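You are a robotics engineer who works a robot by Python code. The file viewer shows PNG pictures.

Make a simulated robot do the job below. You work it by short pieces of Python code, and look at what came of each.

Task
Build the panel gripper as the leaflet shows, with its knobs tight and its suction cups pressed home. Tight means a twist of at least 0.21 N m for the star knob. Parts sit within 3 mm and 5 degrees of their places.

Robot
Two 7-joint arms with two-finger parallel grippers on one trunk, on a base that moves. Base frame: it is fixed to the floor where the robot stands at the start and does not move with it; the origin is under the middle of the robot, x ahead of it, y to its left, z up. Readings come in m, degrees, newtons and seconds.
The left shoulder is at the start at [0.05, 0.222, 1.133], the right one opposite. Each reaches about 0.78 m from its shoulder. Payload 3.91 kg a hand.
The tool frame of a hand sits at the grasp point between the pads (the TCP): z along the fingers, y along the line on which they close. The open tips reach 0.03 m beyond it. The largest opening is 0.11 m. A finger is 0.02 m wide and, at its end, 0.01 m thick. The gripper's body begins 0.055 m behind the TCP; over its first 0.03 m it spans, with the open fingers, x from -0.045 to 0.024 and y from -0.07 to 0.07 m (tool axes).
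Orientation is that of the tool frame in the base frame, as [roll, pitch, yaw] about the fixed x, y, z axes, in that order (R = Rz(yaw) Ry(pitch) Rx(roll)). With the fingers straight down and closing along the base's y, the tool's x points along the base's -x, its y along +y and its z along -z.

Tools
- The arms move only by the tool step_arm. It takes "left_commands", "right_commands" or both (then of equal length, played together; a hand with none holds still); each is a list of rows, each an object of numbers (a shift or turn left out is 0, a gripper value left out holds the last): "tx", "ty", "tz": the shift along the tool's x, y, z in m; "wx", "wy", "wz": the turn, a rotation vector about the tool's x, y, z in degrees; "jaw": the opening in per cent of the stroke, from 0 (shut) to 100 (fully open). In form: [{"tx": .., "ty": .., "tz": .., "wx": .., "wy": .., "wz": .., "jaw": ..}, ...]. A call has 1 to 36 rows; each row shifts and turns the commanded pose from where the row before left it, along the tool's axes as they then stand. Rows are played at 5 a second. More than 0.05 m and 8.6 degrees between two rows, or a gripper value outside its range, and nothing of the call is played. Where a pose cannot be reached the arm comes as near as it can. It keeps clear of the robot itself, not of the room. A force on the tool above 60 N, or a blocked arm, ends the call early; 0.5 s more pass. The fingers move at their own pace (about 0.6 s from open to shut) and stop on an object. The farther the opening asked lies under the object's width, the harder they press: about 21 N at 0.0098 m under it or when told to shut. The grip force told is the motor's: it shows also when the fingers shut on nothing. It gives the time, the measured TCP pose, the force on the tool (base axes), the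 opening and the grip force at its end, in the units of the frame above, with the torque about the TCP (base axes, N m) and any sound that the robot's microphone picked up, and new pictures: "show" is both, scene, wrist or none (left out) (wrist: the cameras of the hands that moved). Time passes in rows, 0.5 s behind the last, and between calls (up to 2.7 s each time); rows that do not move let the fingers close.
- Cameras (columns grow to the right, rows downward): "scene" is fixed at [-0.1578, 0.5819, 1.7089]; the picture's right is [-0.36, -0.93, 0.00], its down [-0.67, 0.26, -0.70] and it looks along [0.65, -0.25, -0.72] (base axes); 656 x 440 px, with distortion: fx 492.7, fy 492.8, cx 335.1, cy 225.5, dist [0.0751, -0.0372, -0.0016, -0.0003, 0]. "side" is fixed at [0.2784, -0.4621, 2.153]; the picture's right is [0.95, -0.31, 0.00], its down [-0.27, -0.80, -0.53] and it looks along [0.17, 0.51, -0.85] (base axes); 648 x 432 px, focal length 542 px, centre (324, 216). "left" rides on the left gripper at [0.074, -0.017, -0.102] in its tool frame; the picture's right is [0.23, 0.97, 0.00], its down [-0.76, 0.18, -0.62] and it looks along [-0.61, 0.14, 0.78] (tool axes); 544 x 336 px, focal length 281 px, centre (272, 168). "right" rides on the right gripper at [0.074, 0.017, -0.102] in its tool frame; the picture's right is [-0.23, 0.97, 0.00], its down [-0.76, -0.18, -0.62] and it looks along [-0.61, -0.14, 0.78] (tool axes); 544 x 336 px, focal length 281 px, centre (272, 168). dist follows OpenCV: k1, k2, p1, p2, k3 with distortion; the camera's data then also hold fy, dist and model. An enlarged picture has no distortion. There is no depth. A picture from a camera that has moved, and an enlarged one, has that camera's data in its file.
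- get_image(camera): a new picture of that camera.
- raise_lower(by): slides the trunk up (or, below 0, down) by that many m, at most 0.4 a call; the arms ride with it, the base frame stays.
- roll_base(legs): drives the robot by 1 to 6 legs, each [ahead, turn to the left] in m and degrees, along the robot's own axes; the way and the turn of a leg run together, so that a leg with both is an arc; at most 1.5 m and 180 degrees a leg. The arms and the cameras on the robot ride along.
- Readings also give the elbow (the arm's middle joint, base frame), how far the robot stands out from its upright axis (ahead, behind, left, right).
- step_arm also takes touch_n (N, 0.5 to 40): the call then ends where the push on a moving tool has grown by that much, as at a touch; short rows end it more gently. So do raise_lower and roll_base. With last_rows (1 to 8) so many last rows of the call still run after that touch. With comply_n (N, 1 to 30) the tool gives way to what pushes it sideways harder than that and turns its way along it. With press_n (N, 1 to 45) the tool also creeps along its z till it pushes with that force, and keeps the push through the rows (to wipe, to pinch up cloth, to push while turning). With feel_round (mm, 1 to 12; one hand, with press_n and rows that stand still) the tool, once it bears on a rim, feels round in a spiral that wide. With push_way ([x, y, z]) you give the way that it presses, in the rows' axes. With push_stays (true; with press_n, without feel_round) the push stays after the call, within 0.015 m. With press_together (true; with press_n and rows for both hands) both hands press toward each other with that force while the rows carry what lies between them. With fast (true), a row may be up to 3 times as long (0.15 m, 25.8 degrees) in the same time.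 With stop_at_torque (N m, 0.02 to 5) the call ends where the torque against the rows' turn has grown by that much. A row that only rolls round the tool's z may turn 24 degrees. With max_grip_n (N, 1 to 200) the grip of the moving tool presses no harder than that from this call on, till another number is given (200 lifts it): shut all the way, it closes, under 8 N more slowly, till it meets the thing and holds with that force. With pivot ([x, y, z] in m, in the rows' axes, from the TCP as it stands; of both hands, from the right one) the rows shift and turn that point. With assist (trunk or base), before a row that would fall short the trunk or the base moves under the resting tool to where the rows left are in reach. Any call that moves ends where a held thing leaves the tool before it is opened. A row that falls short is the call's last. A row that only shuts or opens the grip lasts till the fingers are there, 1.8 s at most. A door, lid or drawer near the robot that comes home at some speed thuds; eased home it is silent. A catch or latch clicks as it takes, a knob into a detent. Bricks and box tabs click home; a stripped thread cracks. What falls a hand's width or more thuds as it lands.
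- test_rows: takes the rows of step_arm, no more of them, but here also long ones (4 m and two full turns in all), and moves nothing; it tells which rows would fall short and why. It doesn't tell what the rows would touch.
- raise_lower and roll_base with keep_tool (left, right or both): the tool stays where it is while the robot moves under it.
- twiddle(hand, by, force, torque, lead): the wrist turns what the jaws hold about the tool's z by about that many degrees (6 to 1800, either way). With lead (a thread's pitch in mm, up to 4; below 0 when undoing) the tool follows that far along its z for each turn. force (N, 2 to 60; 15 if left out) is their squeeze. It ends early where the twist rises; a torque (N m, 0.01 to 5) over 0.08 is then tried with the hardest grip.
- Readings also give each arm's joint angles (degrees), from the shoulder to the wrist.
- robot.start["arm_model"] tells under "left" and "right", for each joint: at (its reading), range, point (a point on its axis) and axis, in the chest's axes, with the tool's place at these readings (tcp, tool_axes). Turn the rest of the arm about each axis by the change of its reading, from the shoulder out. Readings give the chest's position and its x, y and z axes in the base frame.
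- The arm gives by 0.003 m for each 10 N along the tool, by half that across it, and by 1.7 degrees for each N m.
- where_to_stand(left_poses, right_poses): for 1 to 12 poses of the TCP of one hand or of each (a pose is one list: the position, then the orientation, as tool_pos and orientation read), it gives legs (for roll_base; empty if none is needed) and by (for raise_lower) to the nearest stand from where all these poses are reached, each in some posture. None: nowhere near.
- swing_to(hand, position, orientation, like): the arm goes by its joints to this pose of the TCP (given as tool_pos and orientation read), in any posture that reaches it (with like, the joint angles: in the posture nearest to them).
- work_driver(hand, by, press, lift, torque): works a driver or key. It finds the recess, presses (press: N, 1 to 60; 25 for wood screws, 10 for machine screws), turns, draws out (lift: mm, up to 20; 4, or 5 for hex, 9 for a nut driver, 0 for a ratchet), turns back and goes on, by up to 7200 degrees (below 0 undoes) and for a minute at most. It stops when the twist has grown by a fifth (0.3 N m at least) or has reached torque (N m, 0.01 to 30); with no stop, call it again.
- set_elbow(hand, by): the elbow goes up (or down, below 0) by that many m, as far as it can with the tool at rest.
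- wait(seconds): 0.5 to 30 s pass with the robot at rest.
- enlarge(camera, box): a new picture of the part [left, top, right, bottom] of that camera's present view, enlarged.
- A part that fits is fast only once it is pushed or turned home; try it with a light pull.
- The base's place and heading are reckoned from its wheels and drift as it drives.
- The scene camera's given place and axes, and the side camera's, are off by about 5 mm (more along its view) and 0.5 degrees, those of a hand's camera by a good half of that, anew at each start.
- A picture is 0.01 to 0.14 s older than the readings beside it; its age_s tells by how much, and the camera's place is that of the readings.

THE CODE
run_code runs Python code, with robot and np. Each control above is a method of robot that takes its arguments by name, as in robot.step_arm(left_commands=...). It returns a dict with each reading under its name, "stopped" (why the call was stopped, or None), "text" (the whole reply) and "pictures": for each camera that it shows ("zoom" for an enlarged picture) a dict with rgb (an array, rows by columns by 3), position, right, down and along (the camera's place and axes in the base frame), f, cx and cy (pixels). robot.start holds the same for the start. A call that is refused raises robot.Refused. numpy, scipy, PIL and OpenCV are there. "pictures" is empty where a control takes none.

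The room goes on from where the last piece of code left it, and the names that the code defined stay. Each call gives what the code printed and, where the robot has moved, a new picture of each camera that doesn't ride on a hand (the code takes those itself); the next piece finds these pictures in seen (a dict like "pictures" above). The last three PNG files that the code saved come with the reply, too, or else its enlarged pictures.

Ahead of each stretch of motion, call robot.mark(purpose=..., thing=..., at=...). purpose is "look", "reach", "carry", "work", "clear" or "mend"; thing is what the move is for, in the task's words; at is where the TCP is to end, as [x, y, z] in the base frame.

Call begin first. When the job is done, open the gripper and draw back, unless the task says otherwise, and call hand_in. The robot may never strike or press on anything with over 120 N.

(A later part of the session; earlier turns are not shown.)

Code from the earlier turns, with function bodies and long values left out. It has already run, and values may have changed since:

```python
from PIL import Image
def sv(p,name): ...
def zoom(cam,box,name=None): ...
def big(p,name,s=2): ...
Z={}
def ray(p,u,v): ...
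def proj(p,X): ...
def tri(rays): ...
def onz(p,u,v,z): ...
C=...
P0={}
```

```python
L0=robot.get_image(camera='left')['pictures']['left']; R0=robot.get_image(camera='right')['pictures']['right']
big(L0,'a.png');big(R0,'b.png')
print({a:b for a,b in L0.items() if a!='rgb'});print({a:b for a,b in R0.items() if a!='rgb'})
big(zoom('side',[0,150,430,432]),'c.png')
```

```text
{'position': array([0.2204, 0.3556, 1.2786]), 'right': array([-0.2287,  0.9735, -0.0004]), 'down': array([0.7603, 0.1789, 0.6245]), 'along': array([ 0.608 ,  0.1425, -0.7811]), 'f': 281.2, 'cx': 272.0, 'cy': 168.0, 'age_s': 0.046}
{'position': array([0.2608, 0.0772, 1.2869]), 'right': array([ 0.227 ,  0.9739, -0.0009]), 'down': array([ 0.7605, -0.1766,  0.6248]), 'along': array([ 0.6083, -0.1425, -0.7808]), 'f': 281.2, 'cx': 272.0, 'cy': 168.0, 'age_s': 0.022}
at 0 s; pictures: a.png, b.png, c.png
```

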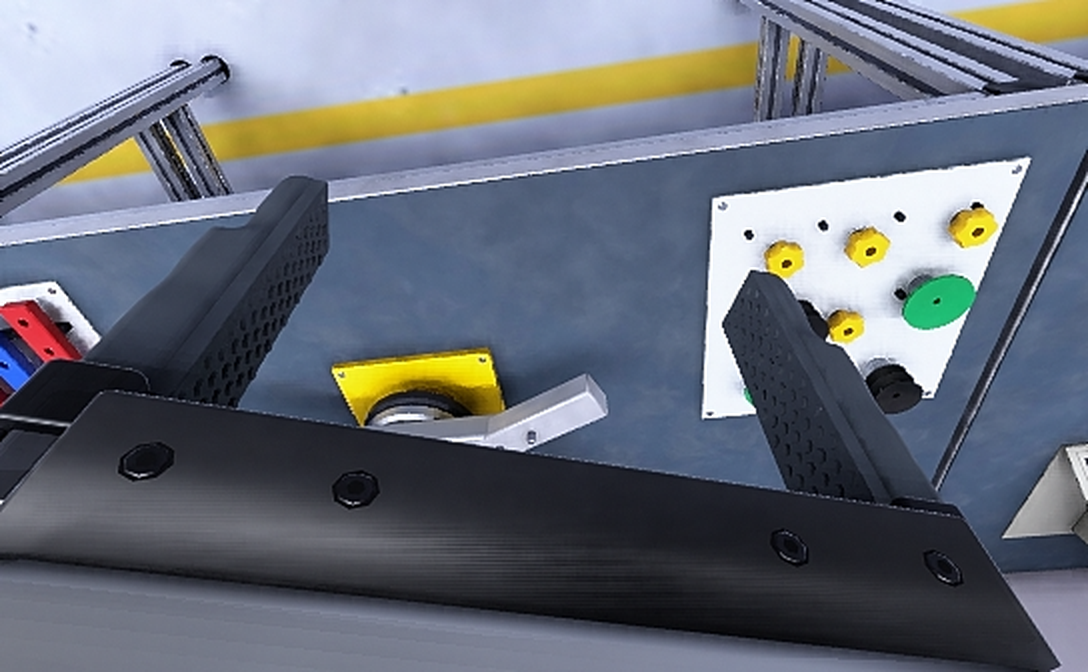

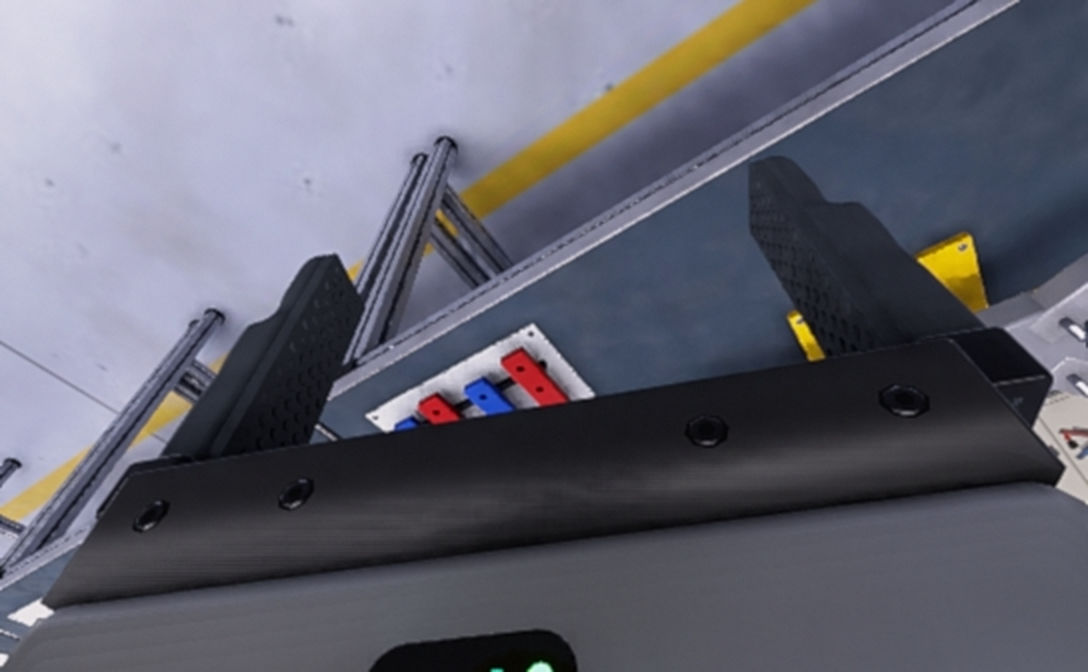

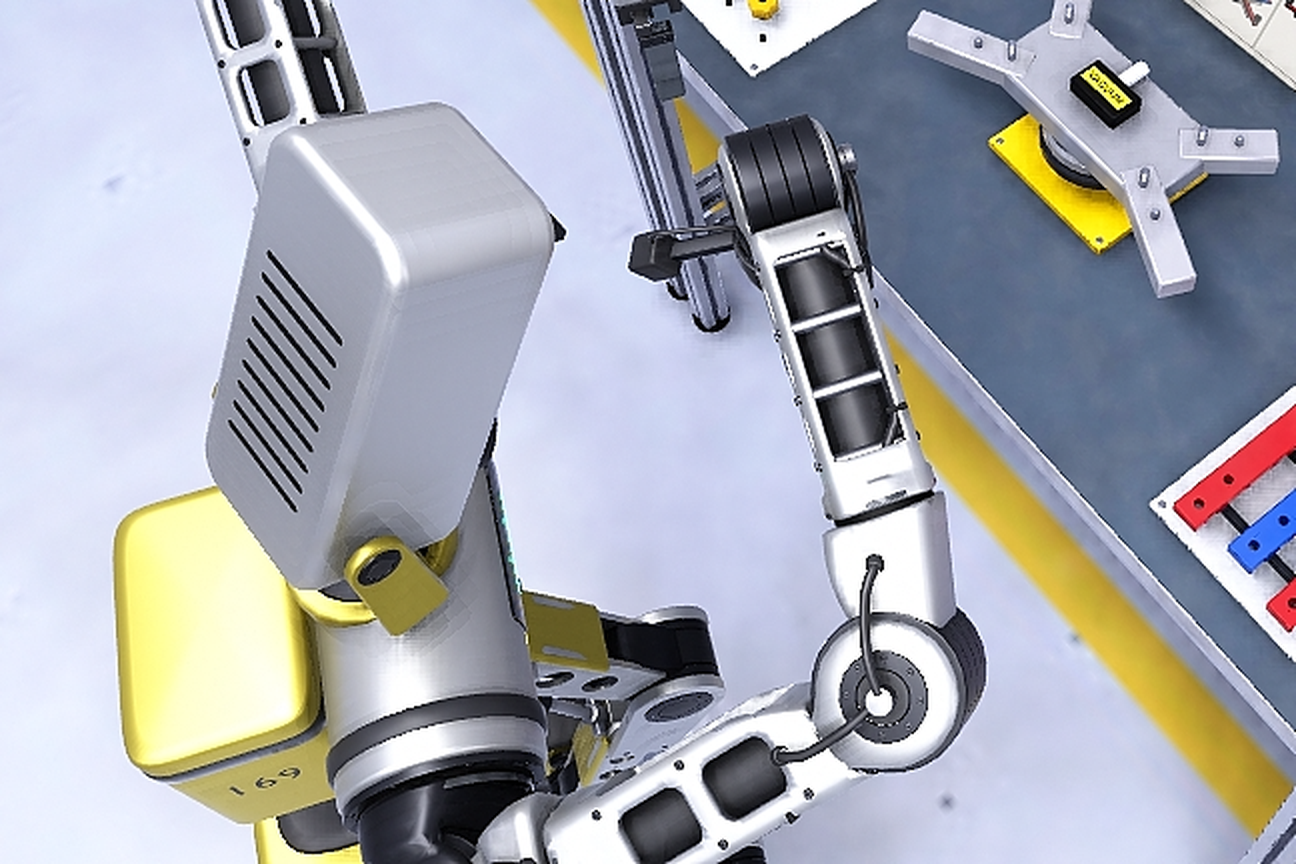

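```python
pz=zoom('side',[0,150,430,432])
for uv in [(880,283),(1290,728),(690,62)]:
    print(onz(pz,uv[0]/2,uv[1]/2,0.857))
th=np.radians(21.3); EA=np.array([np.cos(th),np.sin(th),0]); EL=np.array([-np.sin(th),np.cos(th),0])
def tab(X): return np.array([X@EA,X@EL,X[2]])
for uv in [(880,283),(1290,728),(690,62)]:
    print(tab(onz(pz,uv[0]/2,uv[1]/2,0.857)))
l1=zoom('scene',[120,30,330,220]); l2=zoom('side',[360,30,540,210])
for a,b in [((107,166),(226,15)),((446,24),(516,211)),((250,439),(123,225)),((543,268),(369,423))]:
    X,e=tri([ray(l1,*a),ray(l2,*b)]);print('leaflet',X,tab(X),e)
for k,X in P0.items(): print(k,tab(X))
print('knee',[tab(onz(pz,690/2,660/2,z)) for z in (0.4,0.5,0.6,0.7)],[onz(pz,715/2,660/2,z) for z in (0.4,0.5,0.6,0.7)])
print('leg',tab(onz(pz,712/2,322/2,0)))
```

```text
[0.4276 0.2715 0.857 ]
[ 0.6187 -0.2143  0.857 ]
[0.3196 0.5746 0.857 ]
[0.497  0.0976 0.857 ]
[ 0.4985 -0.4244  0.857 ]
[0.5065 0.4192 0.857 ]
leaflet [0.9027 0.6557 1.1181] [1.0792 0.283  1.1181] [np.float64(0.0033799745150008415), np.float64(0.003379974515000896)]
leaflet [1.0744 0.2739 1.1155] [ 1.1005 -0.1351  1.1155] [np.float64(0.0032086707875671762), np.float64(0.0032086707875671615)]
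leaflet [0.7679 0.5977 0.8594] [0.9326 0.2779 0.8594] [np.float64(0.0027419348618058326), np.float64(0.0027419348618059076)]
leaflet [0.9364 0.2145 0.8581] [ 0.9504 -0.1403  0.8581] [np.float64(0.0023975746534091046), np.float64(0.00239757465340898)]
FL_stud_top [0.7734 0.16   0.978 ]
FL_pin_top [0.7998 0.1816 0.9643]
NL_stud_top [0.7041 0.1605 0.978 ]
NL_pin_top [0.6897 0.1909 0.9648]
FR_stud_top [ 0.7735 -0.0188  0.9768]
FR_pin_top [ 0.7994 -0.0406  0.9631]
yscrew [0.6771 0.1429 0.8665]
NL_c1 [0.6772 0.2567 0.9536]
NL_c2 [0.648  0.2437 0.957 ]
FLc [0.8372 0.1911 0.953 ]
FLc2 [0.8155 0.2156 0.9542]
R1h1 [ 0.5646 -0.2487  0.8791]
R1h2 [ 0.598  -0.2486  0.8798]
R1pin [ 0.724  -0.2492  0.8902]
B1h1 [ 0.5743 -0.3033  0.879 ]
B1h2 [ 0.6081 -0.3037  0.879 ]
B1pin [ 0.684  -0.3038  0.8899]
R2h1 [ 0.5642 -0.3582  0.8787]
R2h2 [ 0.5981 -0.3586  0.8788]
R2pin [ 0.7237 -0.359   0.8894]
B2h1 [ 0.576  -0.4046  0.8782]
B2h2 [ 0.6095 -0.4043  0.8785]
B2pin [ 0.6854 -0.4041  0.8899]
scr1 [ 0.5476 -0.2244  0.8581]
scr2 [ 0.7598 -0.4386  0.8569]
K1 [0.6752 0.4791 0.8861]
K2 [0.5951 0.4157 0.8859]
K3 [0.5923 0.4811 0.8867]
G1 [0.7326 0.4187 0.8886]
G2 [0.6479 0.5445 0.891 ]
S1 [0.7431 0.5268 0.9056]
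S2 [0.6539 0.4282 0.9051]
scrA [0.7902 0.3666 0.8623]
scrB [0.7896 0.5879 0.8649]
scrC [0.5476 0.3675 0.8636]
pegA [0.5741 0.3887 0.8712]
pegB [0.574  0.4478 0.8716]
pegC [0.5739 0.5068 0.8726]
knee [array([0.1932, 0.0787, 0.4   ]), array([0.1874, 0.0438, 0.5   ]), array([0.1816, 0.009 , 0.6   ]), array([ 0.1758, -0.0258,  0.7   ])] [array([0.1771, 0.135 , 0.4   ]), array([0.1829, 0.1009, 0.5   ]), array([0.1887, 0.0668, 0.6   ]), array([0.1944, 0.0328, 0.7   ])]
leg [0.53   0.6208 0.    ]
at 0 s; pictures: 022_zoom.png, 023_zoom.png, 024_zoom.png
```

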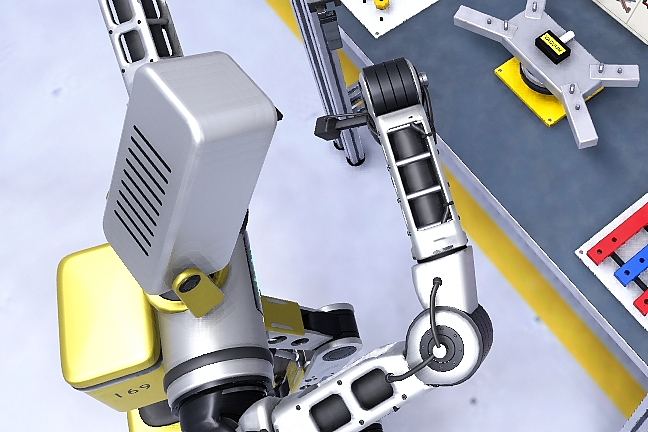

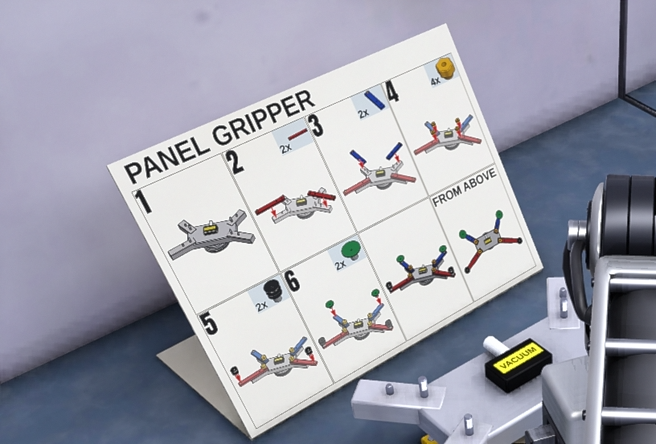

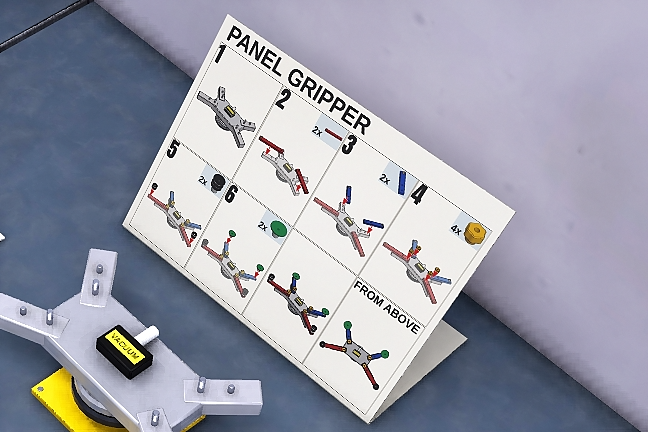

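```python
from scipy.spatial.transform import Rotation as Rot
from scipy.optimize import least_squares
AM=robot.start['arm_model']
def fk(hand,q):
    m=AM[hand];R=np.eye(3);t=np.zeros(3);pts=[]
    for i in range(7):
        a=np.array(m['axis'][i]);a=a/np.linalg.norm(a);p=np.array(m['point'][i])
        pts.append(R@p+t)
        Ri=Rot.from_rotvec(a*np.radians(q[i]-m['at'][i])).as_matrix()
        t=t+R@(p-Ri@p);R=R@Ri
    return R@np.array(m['tcp'])+t,R@np.array(m['tool_axes']).T,pts
def Rdown(psi):  # psi: direction of tool -x in base frame (deg)
    return Rot.from_euler('z',psi,degrees=True).as_matrix()@np.diag([-1.,1,-1])
def ik(hand,p,R,q0):
    rg=np.array(AM[hand]['range']);mid=rg.mean(1);half=(rg[:,1]-rg[:,0])/2
    def f(q):
        t,Rq,_=fk(hand,q)
        return np.r_[(t-p)*1000,Rot.from_matrix(R.T@Rq).as_rotvec()*200,((q-mid)/half)**3*0.5]
    s=least_squares(f,np.clip(q0,rg[:,0]+.1,rg[:,1]-.1),bounds=(rg[:,0],rg[:,1]))
    return s.x,np.linalg.norm(s.fun[:6])
def untab(a,l,z): return EA*a+EL*l+np.array([0,0,z])
HC=np.array([0.739,0.071])
def seatpt(sx,sy,ang,d): return HC+np.array([sx,sy])+d*np.array([np.cos(np.radians(ang)),np.sin(np.radians(ang))])
TR=[('R1',(0.63,-0.249),0.89,0),('B1',(0.635,-0.303),0.89,0),('R2',(0.63,-0.358),0.89,0),('B2',(0.635,-0.404),0.89,0),
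 ('NL',seatpt(-.035,.09,115,.065),0.98,115),('NR',seatpt(-.035,-.09,-115,.065),0.98,-115),('FL',seatpt(.035,.09,40,.06),0.98,40),('FR',seatpt(.035,-.09,-40,.06),0.98,-40)]
def check(hand,T,a0,l0,thr,dz=0,q0=None):
    Rb=Rot.from_euler('z',thr,degrees=True).as_matrix()
    for n,xy,z,psi in T:
        p=Rb.T@np.array([xy[0]-a0,xy[1]-l0,z-1.1343-dz])
        q=np.array(q0 if q0 is not None else AM[hand]['at'],float)
        best=None
        for q7 in (-90,0,90):
            q[6]=q7;s,e=ik(hand,p,Rdown(psi-thr),q)
            if best is None or e<best[1]-0.05: best=(s,e)
        s,e=best;print(n,np.round(s),round(e,1),'elbow z',round(fk(hand,s)[2][3][2]+1.1343+dz,2))
for a0,l0,thr in [(0.2,0.07,45),(0.22,0.05,30)]:
    print(a0,l0,thr);check('right',TR,a0,l0,thr)
```

```text
0.2 0.07 45
R1 [  49.  140.  -95.  123.  -78.   47. -157.] 0.0 elbow z 1.27
B1 [ -30.  137.  -86.  114. -126.  -34.  -90.] 0.0 elbow z 1.31
R2 [ -32.  130.  -92.  104. -125.  -42.  -94.] 0.0 elbow z 1.29
B2 [ -32.  124.  -97.   93. -125.  -48.  -93.] 0.0 elbow z 1.26
NL [102.  52. -99. 103.  97. -89. -19.] 0.0 elbow z 1.17
NR [ 33. 127. -48. 129. 110. -66. 170.] 0.0 elbow z 1.28
FL [ 100.   50.  -99.   72.  -84.   90. -153.] 0.0 elbow z 1.17
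FR [  3. 108. -14.  94. 107. -79.  85.] 0.0 elbow z 1.22
0.22 0.05 30
R1 [ 47. 120. -75. 128.  92. -59.  41.] 0.0 elbow z 1.23
B1 [ 51. 123. -81. 121.  96. -58.  27.] 0.0 elbow z 1.23
R2 [ 53. 127. -87. 113. 101. -57.  14.] 0.0 elbow z 1.23
B2 [ 56. 126. -90. 104. 105. -59.   4.] 0.0 elbow z 1.23
NL [101.  24. -99.  86. 100. -86. -24.] 0.0 elbow z 1.18
NR [  45.   78.  -33.  125.   90. -105. -172.] 1.9 elbow z 1.09
FL [ 96.  19. -94.  50.  96. -92.  21.] 0.0 elbow z 1.16
FR [ 99.  65. -95.  87.  94. -93.  92.] 0.0 elbow z 1.15
at 0 s; pictures: none, as the robot has not moved
```

```python
def ik(hand,p,R,q0):
    rg=np.array(AM[hand]['range']);mid=rg.mean(1);half=(rg[:,1]-rg[:,0])/2
    lo=rg[:,0].copy();hi=rg[:,1].copy(); lo[4]=0;hi[5]=0
    def f(q):
        t,Rq,_=fk(hand,q)
        return np.r_[(t-p)*1000,Rot.from_matrix(R.T@Rq).as_rotvec()*200,((q-mid)/half)**3*0.5]
    s=least_squares(f,np.clip(q0,lo+.1,hi-.1),bounds=(lo,hi))
    return s.x,np.linalg.norm(s.fun[:6])
for a0,l0,thr,dz in [(0.148,0.142,45,0),(0.148,0.142,45,0.08),(0.186,0.187,30,0.05)]:
    print(a0,l0,thr,dz);check('right',TR,a0,l0,thr,dz,q0=[70,70,-70,90,100,-90,0])
TL=[('K1',(0.675,0.479),0.895,0),('K2',(0.595,0.416),0.895,0),('K4',(0.592,0.55),0.895,0),('S1',(0.743,0.527),0.9,0),('G1',(0.733,0.419),0.9,0),('G2',(0.648,0.545),0.9,0),
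 ('NL',seatpt(-.035,.09,115,0),1.0,0),('NR',seatpt(-.035,-.09,-115,.0),1.0,0),('FL',seatpt(.035,.09,40,.0),1.0,0),('FR',seatpt(.035,-.09,-40,.0),1.0,0),
 ('NLt',seatpt(-.035,.09,115,.16),1.02,0),('NRt',seatpt(-.035,-.09,-115,.16),1.02,0),('FLt',seatpt(.035,.09,40,.11),1.02,0),('FRt',seatpt(.035,-.09,-40,.11),1.02,0)]
for a0,l0,thr,dz in [(0.181,0.086,-60,0.05),(0.2,0.03,-45,0.05)]:
    print(a0,l0,thr,dz);check('left',TL,a0,l0,thr,dz,q0=[70,70,-70,90,100,-90,0])
```

```text
0.148 0.142 45 0
R1 [ 54. 134. -97. 102. 111. -54.   5.] 0.0 elbow z 1.25
B1 [  60.  133. -101.   91.  113.  -58.   -6.] 0.0 elbow z 1.22
R2 [  68.  132. -104.   78.  113.  -64.  -16.] 0.0 elbow z 1.2
B2 [  80.  129. -105.   63.  107.  -73.  -24.] 0.0 elbow z 1.16
NL [100.  65. -96. 104.  95. -92. -31.] 0.0 elbow z 1.16
NR [ 44. 125. -60. 114. 109. -71. 153.] 0.0 elbow z 1.26
FL [ 97.  57. -95.  66.  93. -93.  14.] 0.0 elbow z 1.16
FR [  1. 105. -14.  76. 108. -81.  67.] 0.0 elbow z 1.21
0.148 0.142 45 0.08
R1 [  48.  122. -107.   97.  115.  -37.    4.] 0.0 elbow z 1.3
B1 [  63.  124. -115.   85.  115.  -46.   -7.] 0.0 elbow z 1.27
R2 [  81.  127. -120.   73.  109.  -57.  -16.] 0.0 elbow z 1.23
B2 [ 100.  128. -118.   57.   96.  -70.  -25.] 0.0 elbow z 1.18
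NL [ 83.  65. -90. 104.  86. -85. -31.] 0.0 elbow z 1.2
NR [ 28. 122. -64. 114. 107. -52. 154.] 0.0 elbow z 1.34
FL [ 83.  57. -88.  66.  88. -85.  14.] 0.0 elbow z 1.19
FR [ -1.  95. -14.  75.  98. -77.  69.] 0.0 elbow z 1.23
0.186 0.187 30 0.05
R1 [ 46. 116. -89. 100. 106. -49.   8.] 0.0 elbow z 1.26
B1 [ 53. 115. -95.  88. 110. -53.  -5.] 0.0 elbow z 1.25
R2 [  63.  114. -103.   76.  113.  -58.  -17.] 0.0 elbow z 1.23
B2 [  75.  110. -110.   60.  114.  -64.  -27.] 0.0 elbow z 1.2
NL [ 93.  50. -97. 104.  91. -85. -31.] 0.0 elbow z 1.19
NR [ 15. 115. -37. 115. 106. -62. 154.] 0.0 elbow z 1.3
FL [ 90.  42. -93.  66.  91. -87.  14.] 0.0 elbow z 1.18
FR [ 82.  76. -83.  76.  88. -89.  70.] 0.0 elbow z 1.17
0.181 0.086 -60 0.05
K1 [  56.  139. -122.   91.  129.  -41.  -14.] 0.0 elbow z 1.3
K2 [  39.  142. -125.  116.  131.  -19.  -10.] 0.0 elbow z 1.35
K4 [  58.  147. -134.   87.  140.  -39.  -36.] 0.0 elbow z 1.3
S1 [  82.  135. -115.   65.  110.  -66.  -16.] 0.0 elbow z 1.2
G1 [  57.  133. -112.   92.  119.  -46.    2.] 0.0 elbow z 1.28
G2 [  63.  143. -127.   80.  131.  -47.  -27.] 0.0 elbow z 1.28
NL [ 59. 125. -72. 125. 100. -73.  61.] 0.0 elbow z 1.27
NR [ 73.  86. -71. 114.  90. -92.  88.] 0.0 elbow z 1.18
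FL [ 51. 118. -67. 108. 103. -73.  52.] 0.0 elbow z 1.27
FR [ 80.  83. -78.  98.  89. -92.  75.] 0.0 elbow z 1.18
NLt [ 108.  147.  -85.  127.   87. -115.   39.] 23.6 elbow z 1.11
NRt [100.  57. -98. 103.  95. -89. 105.] 0.0 elbow z 1.21
FLt [ 48. 114. -65.  82. 108. -78.  30.] 0.0 elbow z 1.26
FRt [ 95.  63. -92.  63.  91. -93.  60.] 0.0 elbow z 1.2
0.2 0.03 -45 0.05
K1 [  59.  129. -109.   90.  116.  -49.   -8.] 0.0 elbow z 1.27
K2 [  36.  135. -109.  115.  120.  -25.   -2.] 0.0 elbow z 1.34
K4 [  61.  138. -121.   86.  125.  -46.  -28.] 0.0 elbow z 1.28
S1 [  84.  120. -111.   62.  105.  -69.  -16.] 0.0 elbow z 1.19
G1 [  57.  121. -100.   90.  111.  -53.    5.] 0.0 elbow z 1.26
G2 [  69.  133. -114.   79.  116.  -56.  -21.] 0.0 elbow z 1.24
NL [ 39. 114. -51. 124. 100. -72.  60.] 0.0 elbow z 1.27
NR [ 92.  72. -91. 113.  91. -90.  87.] 0.0 elbow z 1.19
FL [ 22. 108. -35. 107. 103. -74.  51.] 0.0 elbow z 1.27
FR [ 92.  68. -92.  97.  91. -90.  74.] 0.0 elbow z 1.19
NLt [ 73. 142. -80. 129. 100. -81.  32.] 0.0 elbow z 1.25
NRt [101.  42. -99. 102.  98. -86. 104.] 0.0 elbow z 1.23
FLt [ 11. 105. -25.  80. 107. -79.  29.] 0.0 elbow z 1.26
FRt [ 95.  47. -94.  61.  93. -91.  58.] 0.0 elbow z 1.2
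at 0 s; pictures: none, as the robot has not moved
```

```python
Z['si_hubL']=zoom('side',[296,128,376,200]); big(Z['si_hubL'],'a.png')
Z['si_hubR']=zoom('side',[358,176,438,248]); big(Z['si_hubR'],'b.png')
Z['sc_hubL']=zoom('scene',[232,182,312,256]); big(Z['sc_hubL'],'c.png')
Z['sc_k1']=zoom('scene',[105,275,215,349]);Z['sc_k2']=zoom('scene',[120,330,240,405])
Z['si_k1']=zoom('side',[222,85,312,157])
```

```text
at 0 s; pictures: a.png, b.png, c.png
```

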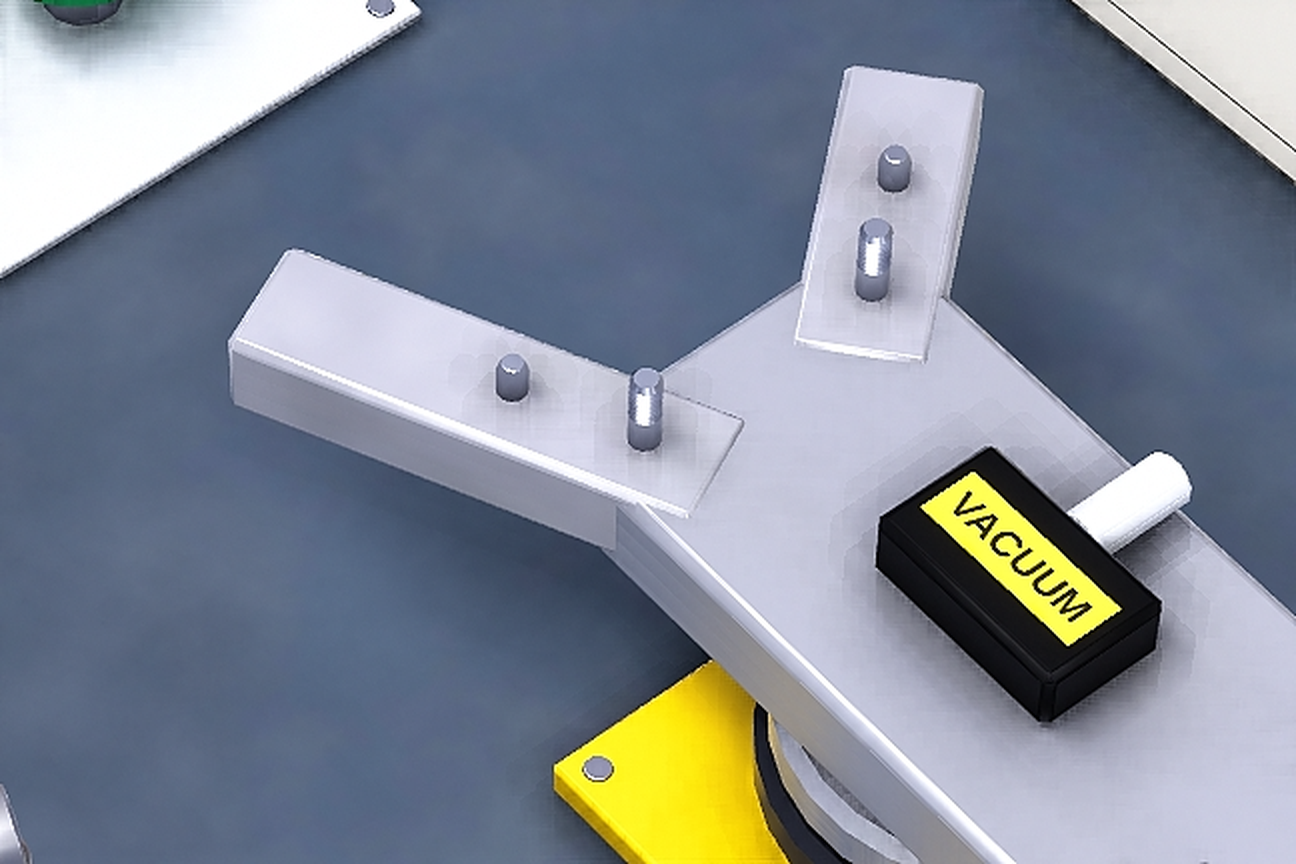

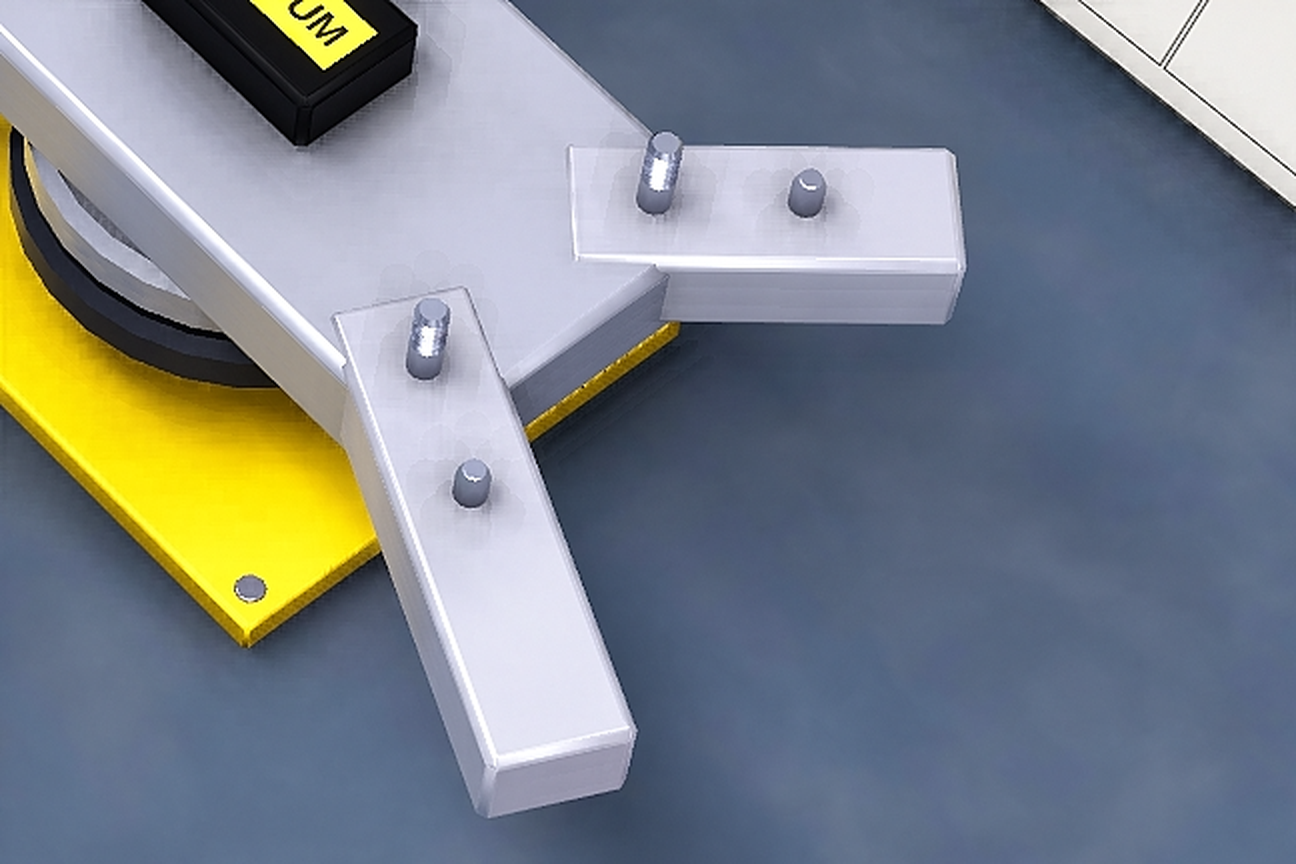

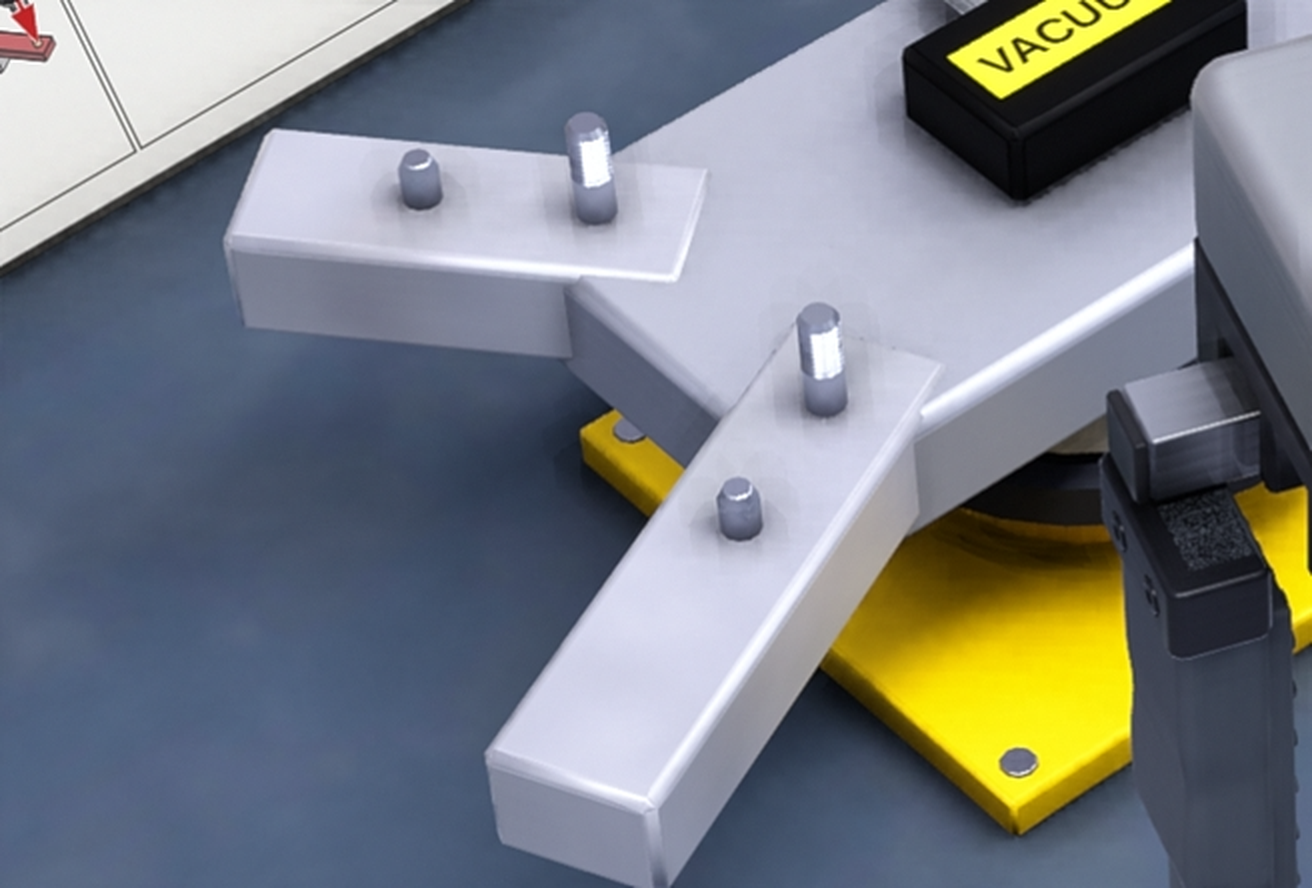

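```python
big(Z['sc_k1'],'a.png');big(Z['sc_k2'],'b.png')
p=zoom('left',[340,70,530,220]);big(p,'c.png');Z['L0k']=p
```

```text
at 0 s; pictures: a.png, b.png, c.png
```

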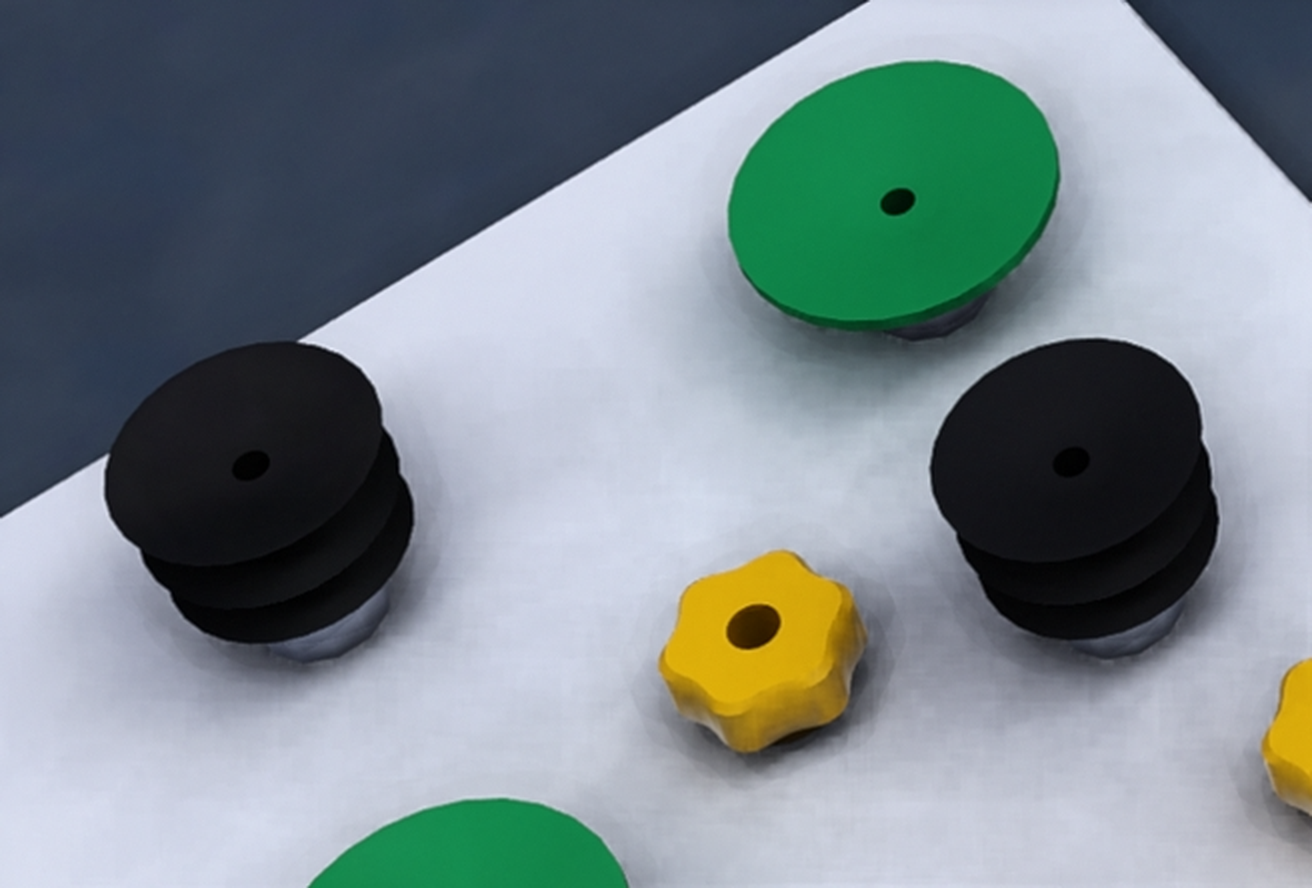

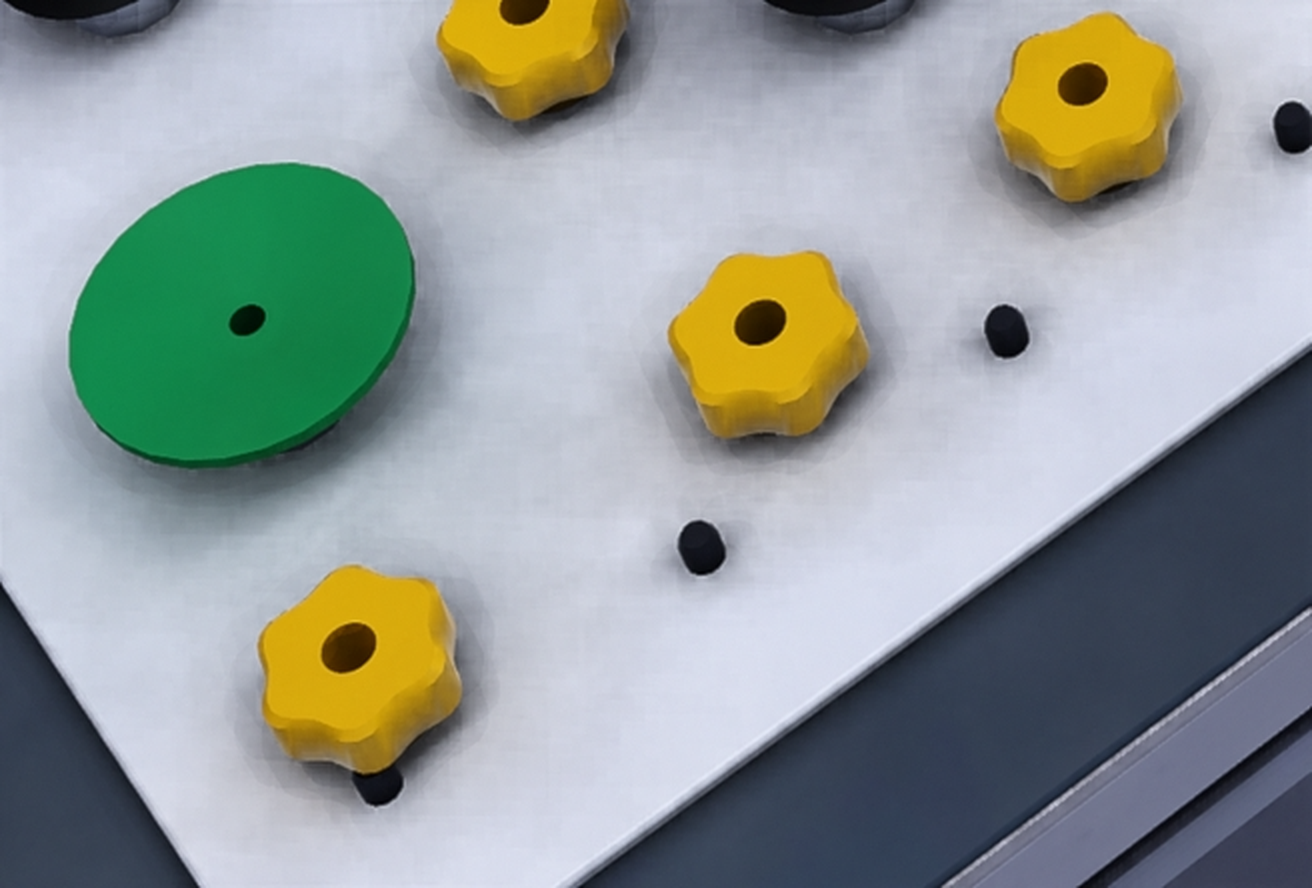

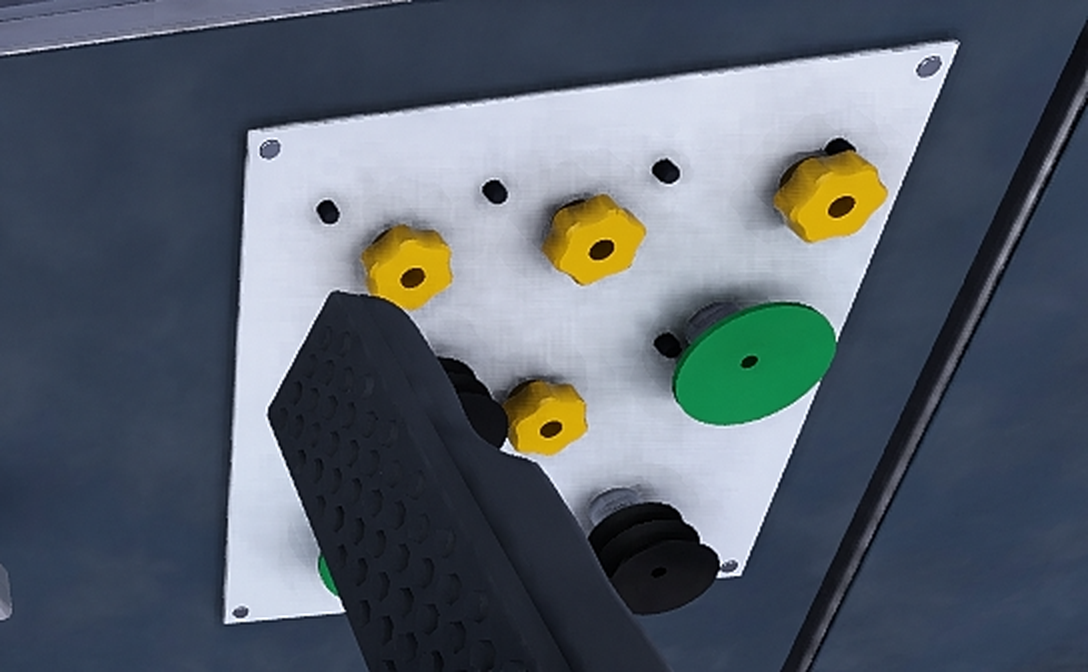

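```python
def pair(ps,name,s=1.5):
    ims=[Image.fromarray(np.asarray(p['rgb']).astype('uint8')) for p in ps]
    W=sum(i.width for i in ims);H=max(i.height for i in ims)
    o=Image.new('RGB',(W,H));x=0
    for i in ims:o.paste(i,(x,0));x+=i.width
    o=o.resize((int(W*s),int(H*s)),Image.LANCZOS);o.save(name)
def gam(p,g=0.55):
    q=dict(p);q['rgb']=(255*(np.asarray(p['rgb'])/255.)**g).astype('uint8');return q
Z['Rf1']=zoom('right',[120,115,210,171]);Z['Rf2']=zoom('right',[340,70,430,126])
Z['Lf1']=zoom('left',[100,80,190,136]);Z['Lf2']=zoom('left',[335,125,425,181])
pair([gam(Z['Rf1']),gam(Z['Rf2'])],'a.png');pair([gam(Z['Lf1']),gam(Z['Lf2'])],'b.png')
print(Z['Rf1']['rgb'].shape,Z['Rf1']['f'])
```

```text
(336, 544, 3) 1687.1
at 0 s; pictures: a.png, b.png
```

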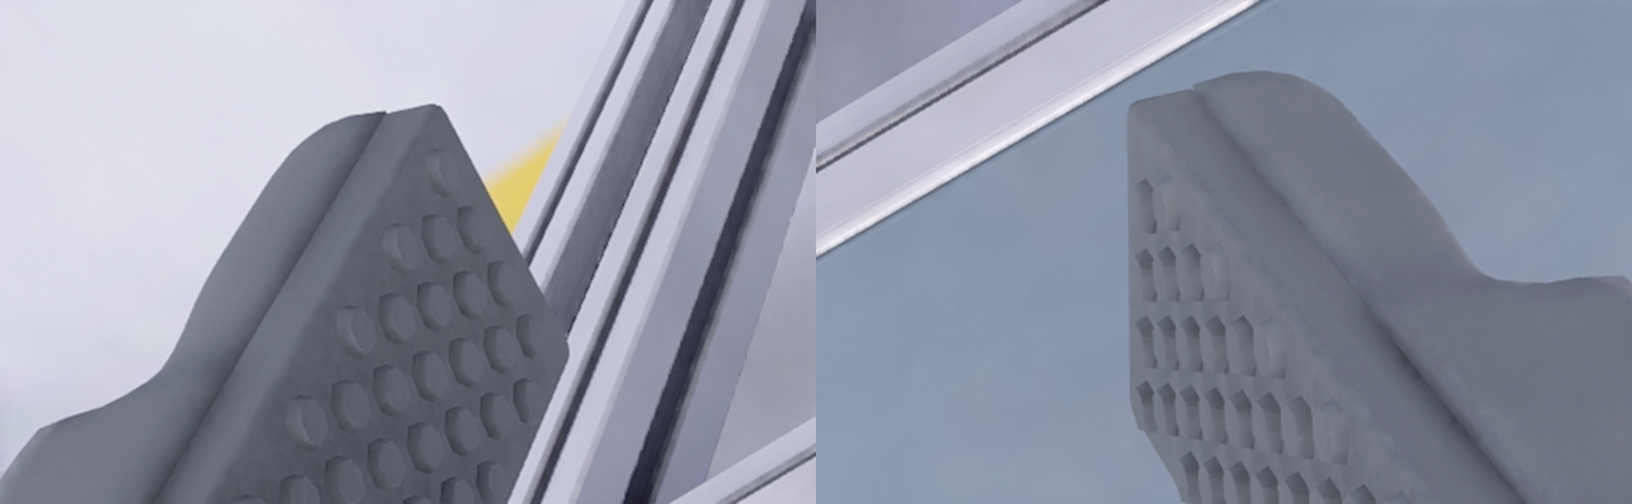

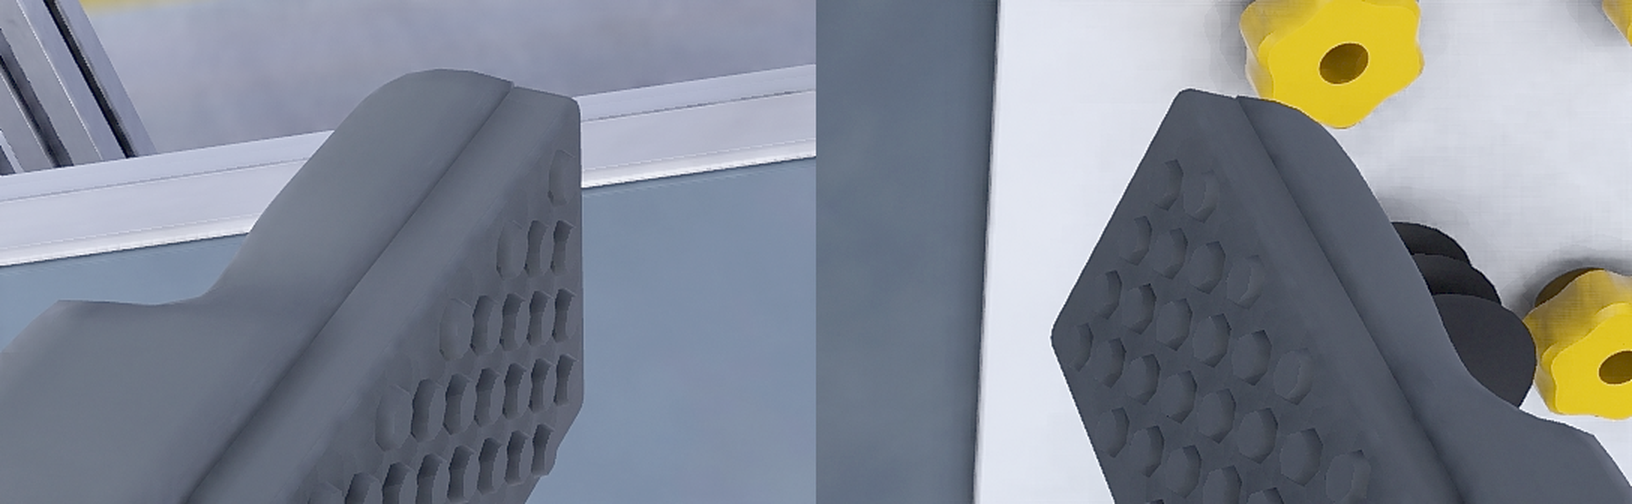

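```python
def Rof(o): return Rot.from_euler('xyz',o,degrees=True).as_matrix()
def camtool(hand):
    s=1 if hand=='right' else -1
    pos=np.array([0.074,0.017*s,-0.102]);al=np.array([-0.6083,-0.1425*s,0.7808]);al/=np.linalg.norm(al)
    rt=np.cross(al,[0,0,1.]);rt/=np.linalg.norm(rt)
    if rt[1]<0: rt=-rt
    dn=np.cross(al,rt)
    return pos,np.c_[rt,dn,al]
st=robot.start
for hand,p in(('right',R0),('left',L0)):
    R=Rof(st[hand+'_orientation']);t=np.array(st[hand+'_tool_pos'])
    print(hand,R.T@(p['position']-t),R.T@p['right'],R.T@p['down'],R.T@p['along']);print(camtool(hand))
def intool(hand,p):
    pos,Rc=camtool(hand);return dict(position=pos,right=Rc[:,0],down=Rc[:,1],along=Rc[:,2],f=p['f'],cx=p['cx'],cy=p['cy'])
FT={'right':[('Rf1',(440,103),(1,-1)),('Rf1',(571,350),(-1,-1)),('Rf2',(1128-816,102),(1,1)),('Rf2',(1131-816,420),(-1,1))],
    'left':[('Lf1',(579,98),(1,-1)),('Lf1',(583,408),(-1,-1)),('Lf2',(1182-816,88),(1,1)),('Lf2',(1049-816,340),(-1,1))]}
for hand in FT:
    for k,uv,sg in FT[hand]:
        o,d=ray(intool(hand,Z[k]),uv[0]/1.5,uv[1]/1.5)
        print(hand,sg,'on y',o+d*(0.055*sg[1]-o[1])/d[1],'on z',o+d*(0.03-o[2])/d[2])
```

```text
right [ 0.0749  0.0167 -0.1021] [-0.227   0.9739  0.0005] [-0.7594 -0.1766 -0.6261] [-0.6097 -0.1425  0.7797]
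(array([ 0.074,  0.017, -0.102]), array([[-0.2281, -0.7602, -0.6083],
       [ 0.9736, -0.1781, -0.1425],
       [ 0.    , -0.6248,  0.7808]]))
left [ 0.0725 -0.0162 -0.1048] [ 0.2287  0.9735 -0.0004] [-0.7625  0.1789 -0.6218] [-0.6053  0.1425  0.7832]
(array([ 0.074, -0.017, -0.102]), array([[ 0.2281, -0.7602, -0.6083],
       [ 0.9736,  0.1781,  0.1425],
       [-0.    , -0.6248,  0.7808]]))
right (1, -1) on y [ 0.0115 -0.055   0.0305] on z [ 0.0117 -0.0547  0.03  ]
right (-1, -1) on y [-0.0072 -0.055   0.0305] on z [-0.0069 -0.0547  0.03  ]
right (1, 1) on y [0.0089 0.055  0.0367] on z [0.012  0.0532 0.03  ]
right (-1, 1) on y [-0.0116  0.055   0.0365] on z [-0.0075  0.0532  0.03  ]
left (1, -1) on y [ 0.0079 -0.055   0.0271] on z [ 0.0064 -0.0559  0.03  ]
left (-1, -1) on y [-0.0118 -0.055   0.0275] on z [-0.0135 -0.0557  0.03  ]
left (1, 1) on y [0.0087 0.055  0.0264] on z [0.0069 0.057  0.03  ]
left (-1, 1) on y [-0.0104  0.055   0.026 ] on z [-0.013   0.0573  0.03  ]
at 0 s; pictures: none, as the robot has not moved
```

```python
robot.mark(purpose='reach',thing='red arm',at=[0.22,0.55,1.18])
r=robot.roll_base(legs=[[0,62],[0.254,0]])
print(r['text'])
S=r
```

```text
clock: 4.8
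left_tool_pos: [-0.0755, 0.6596, 1.1749]
left_orientation: [-180.0, 0.1, -117.5]
left_wrist_force: [0.6, -0.2, -0.8]
left_torque: [0.02, -0.01, -0.01]
left_grip_width: 0.1102
left_grip_force: 0.0
left_joint angles: [13.1, 121.4, 13.1, 110.2, 129.1, -102.0, 24.6]
left_elbow: [-0.2886, 0.4748, 1.2905]
right_tool_pos: [0.2207, 0.552, 1.1849]
right_orientation: [180.0, 0.0, -117.8]
right_wrist_force: [0.3, -0.5, 0.1]
right_torque: [0.01, 0.01, -0.01]
right_grip_width: 0.1099
right_grip_force: 0.1
right_joint angles: [111.1, -0.9, -66.0, 81.8, 109.5, -115.0, 91.6]
right_elbow: [0.4413, 0.4219, 1.2452]
trunk travel left (down, up): [-0.375, 0.107]
robot x, y, heading: [0.1147, 0.2255, 62.3]
stands out: [0.394, 0.293, 0.546, 0.293]
chest position: [0.1178, 0.2249, 1.1334]
chest axes: [[0.4643, 0.8857, -0.0004], [-0.8857, 0.4643, 0.0], [0.0002, 0.0004, 1.0]]
at 5 s; pictures: scene, side
```

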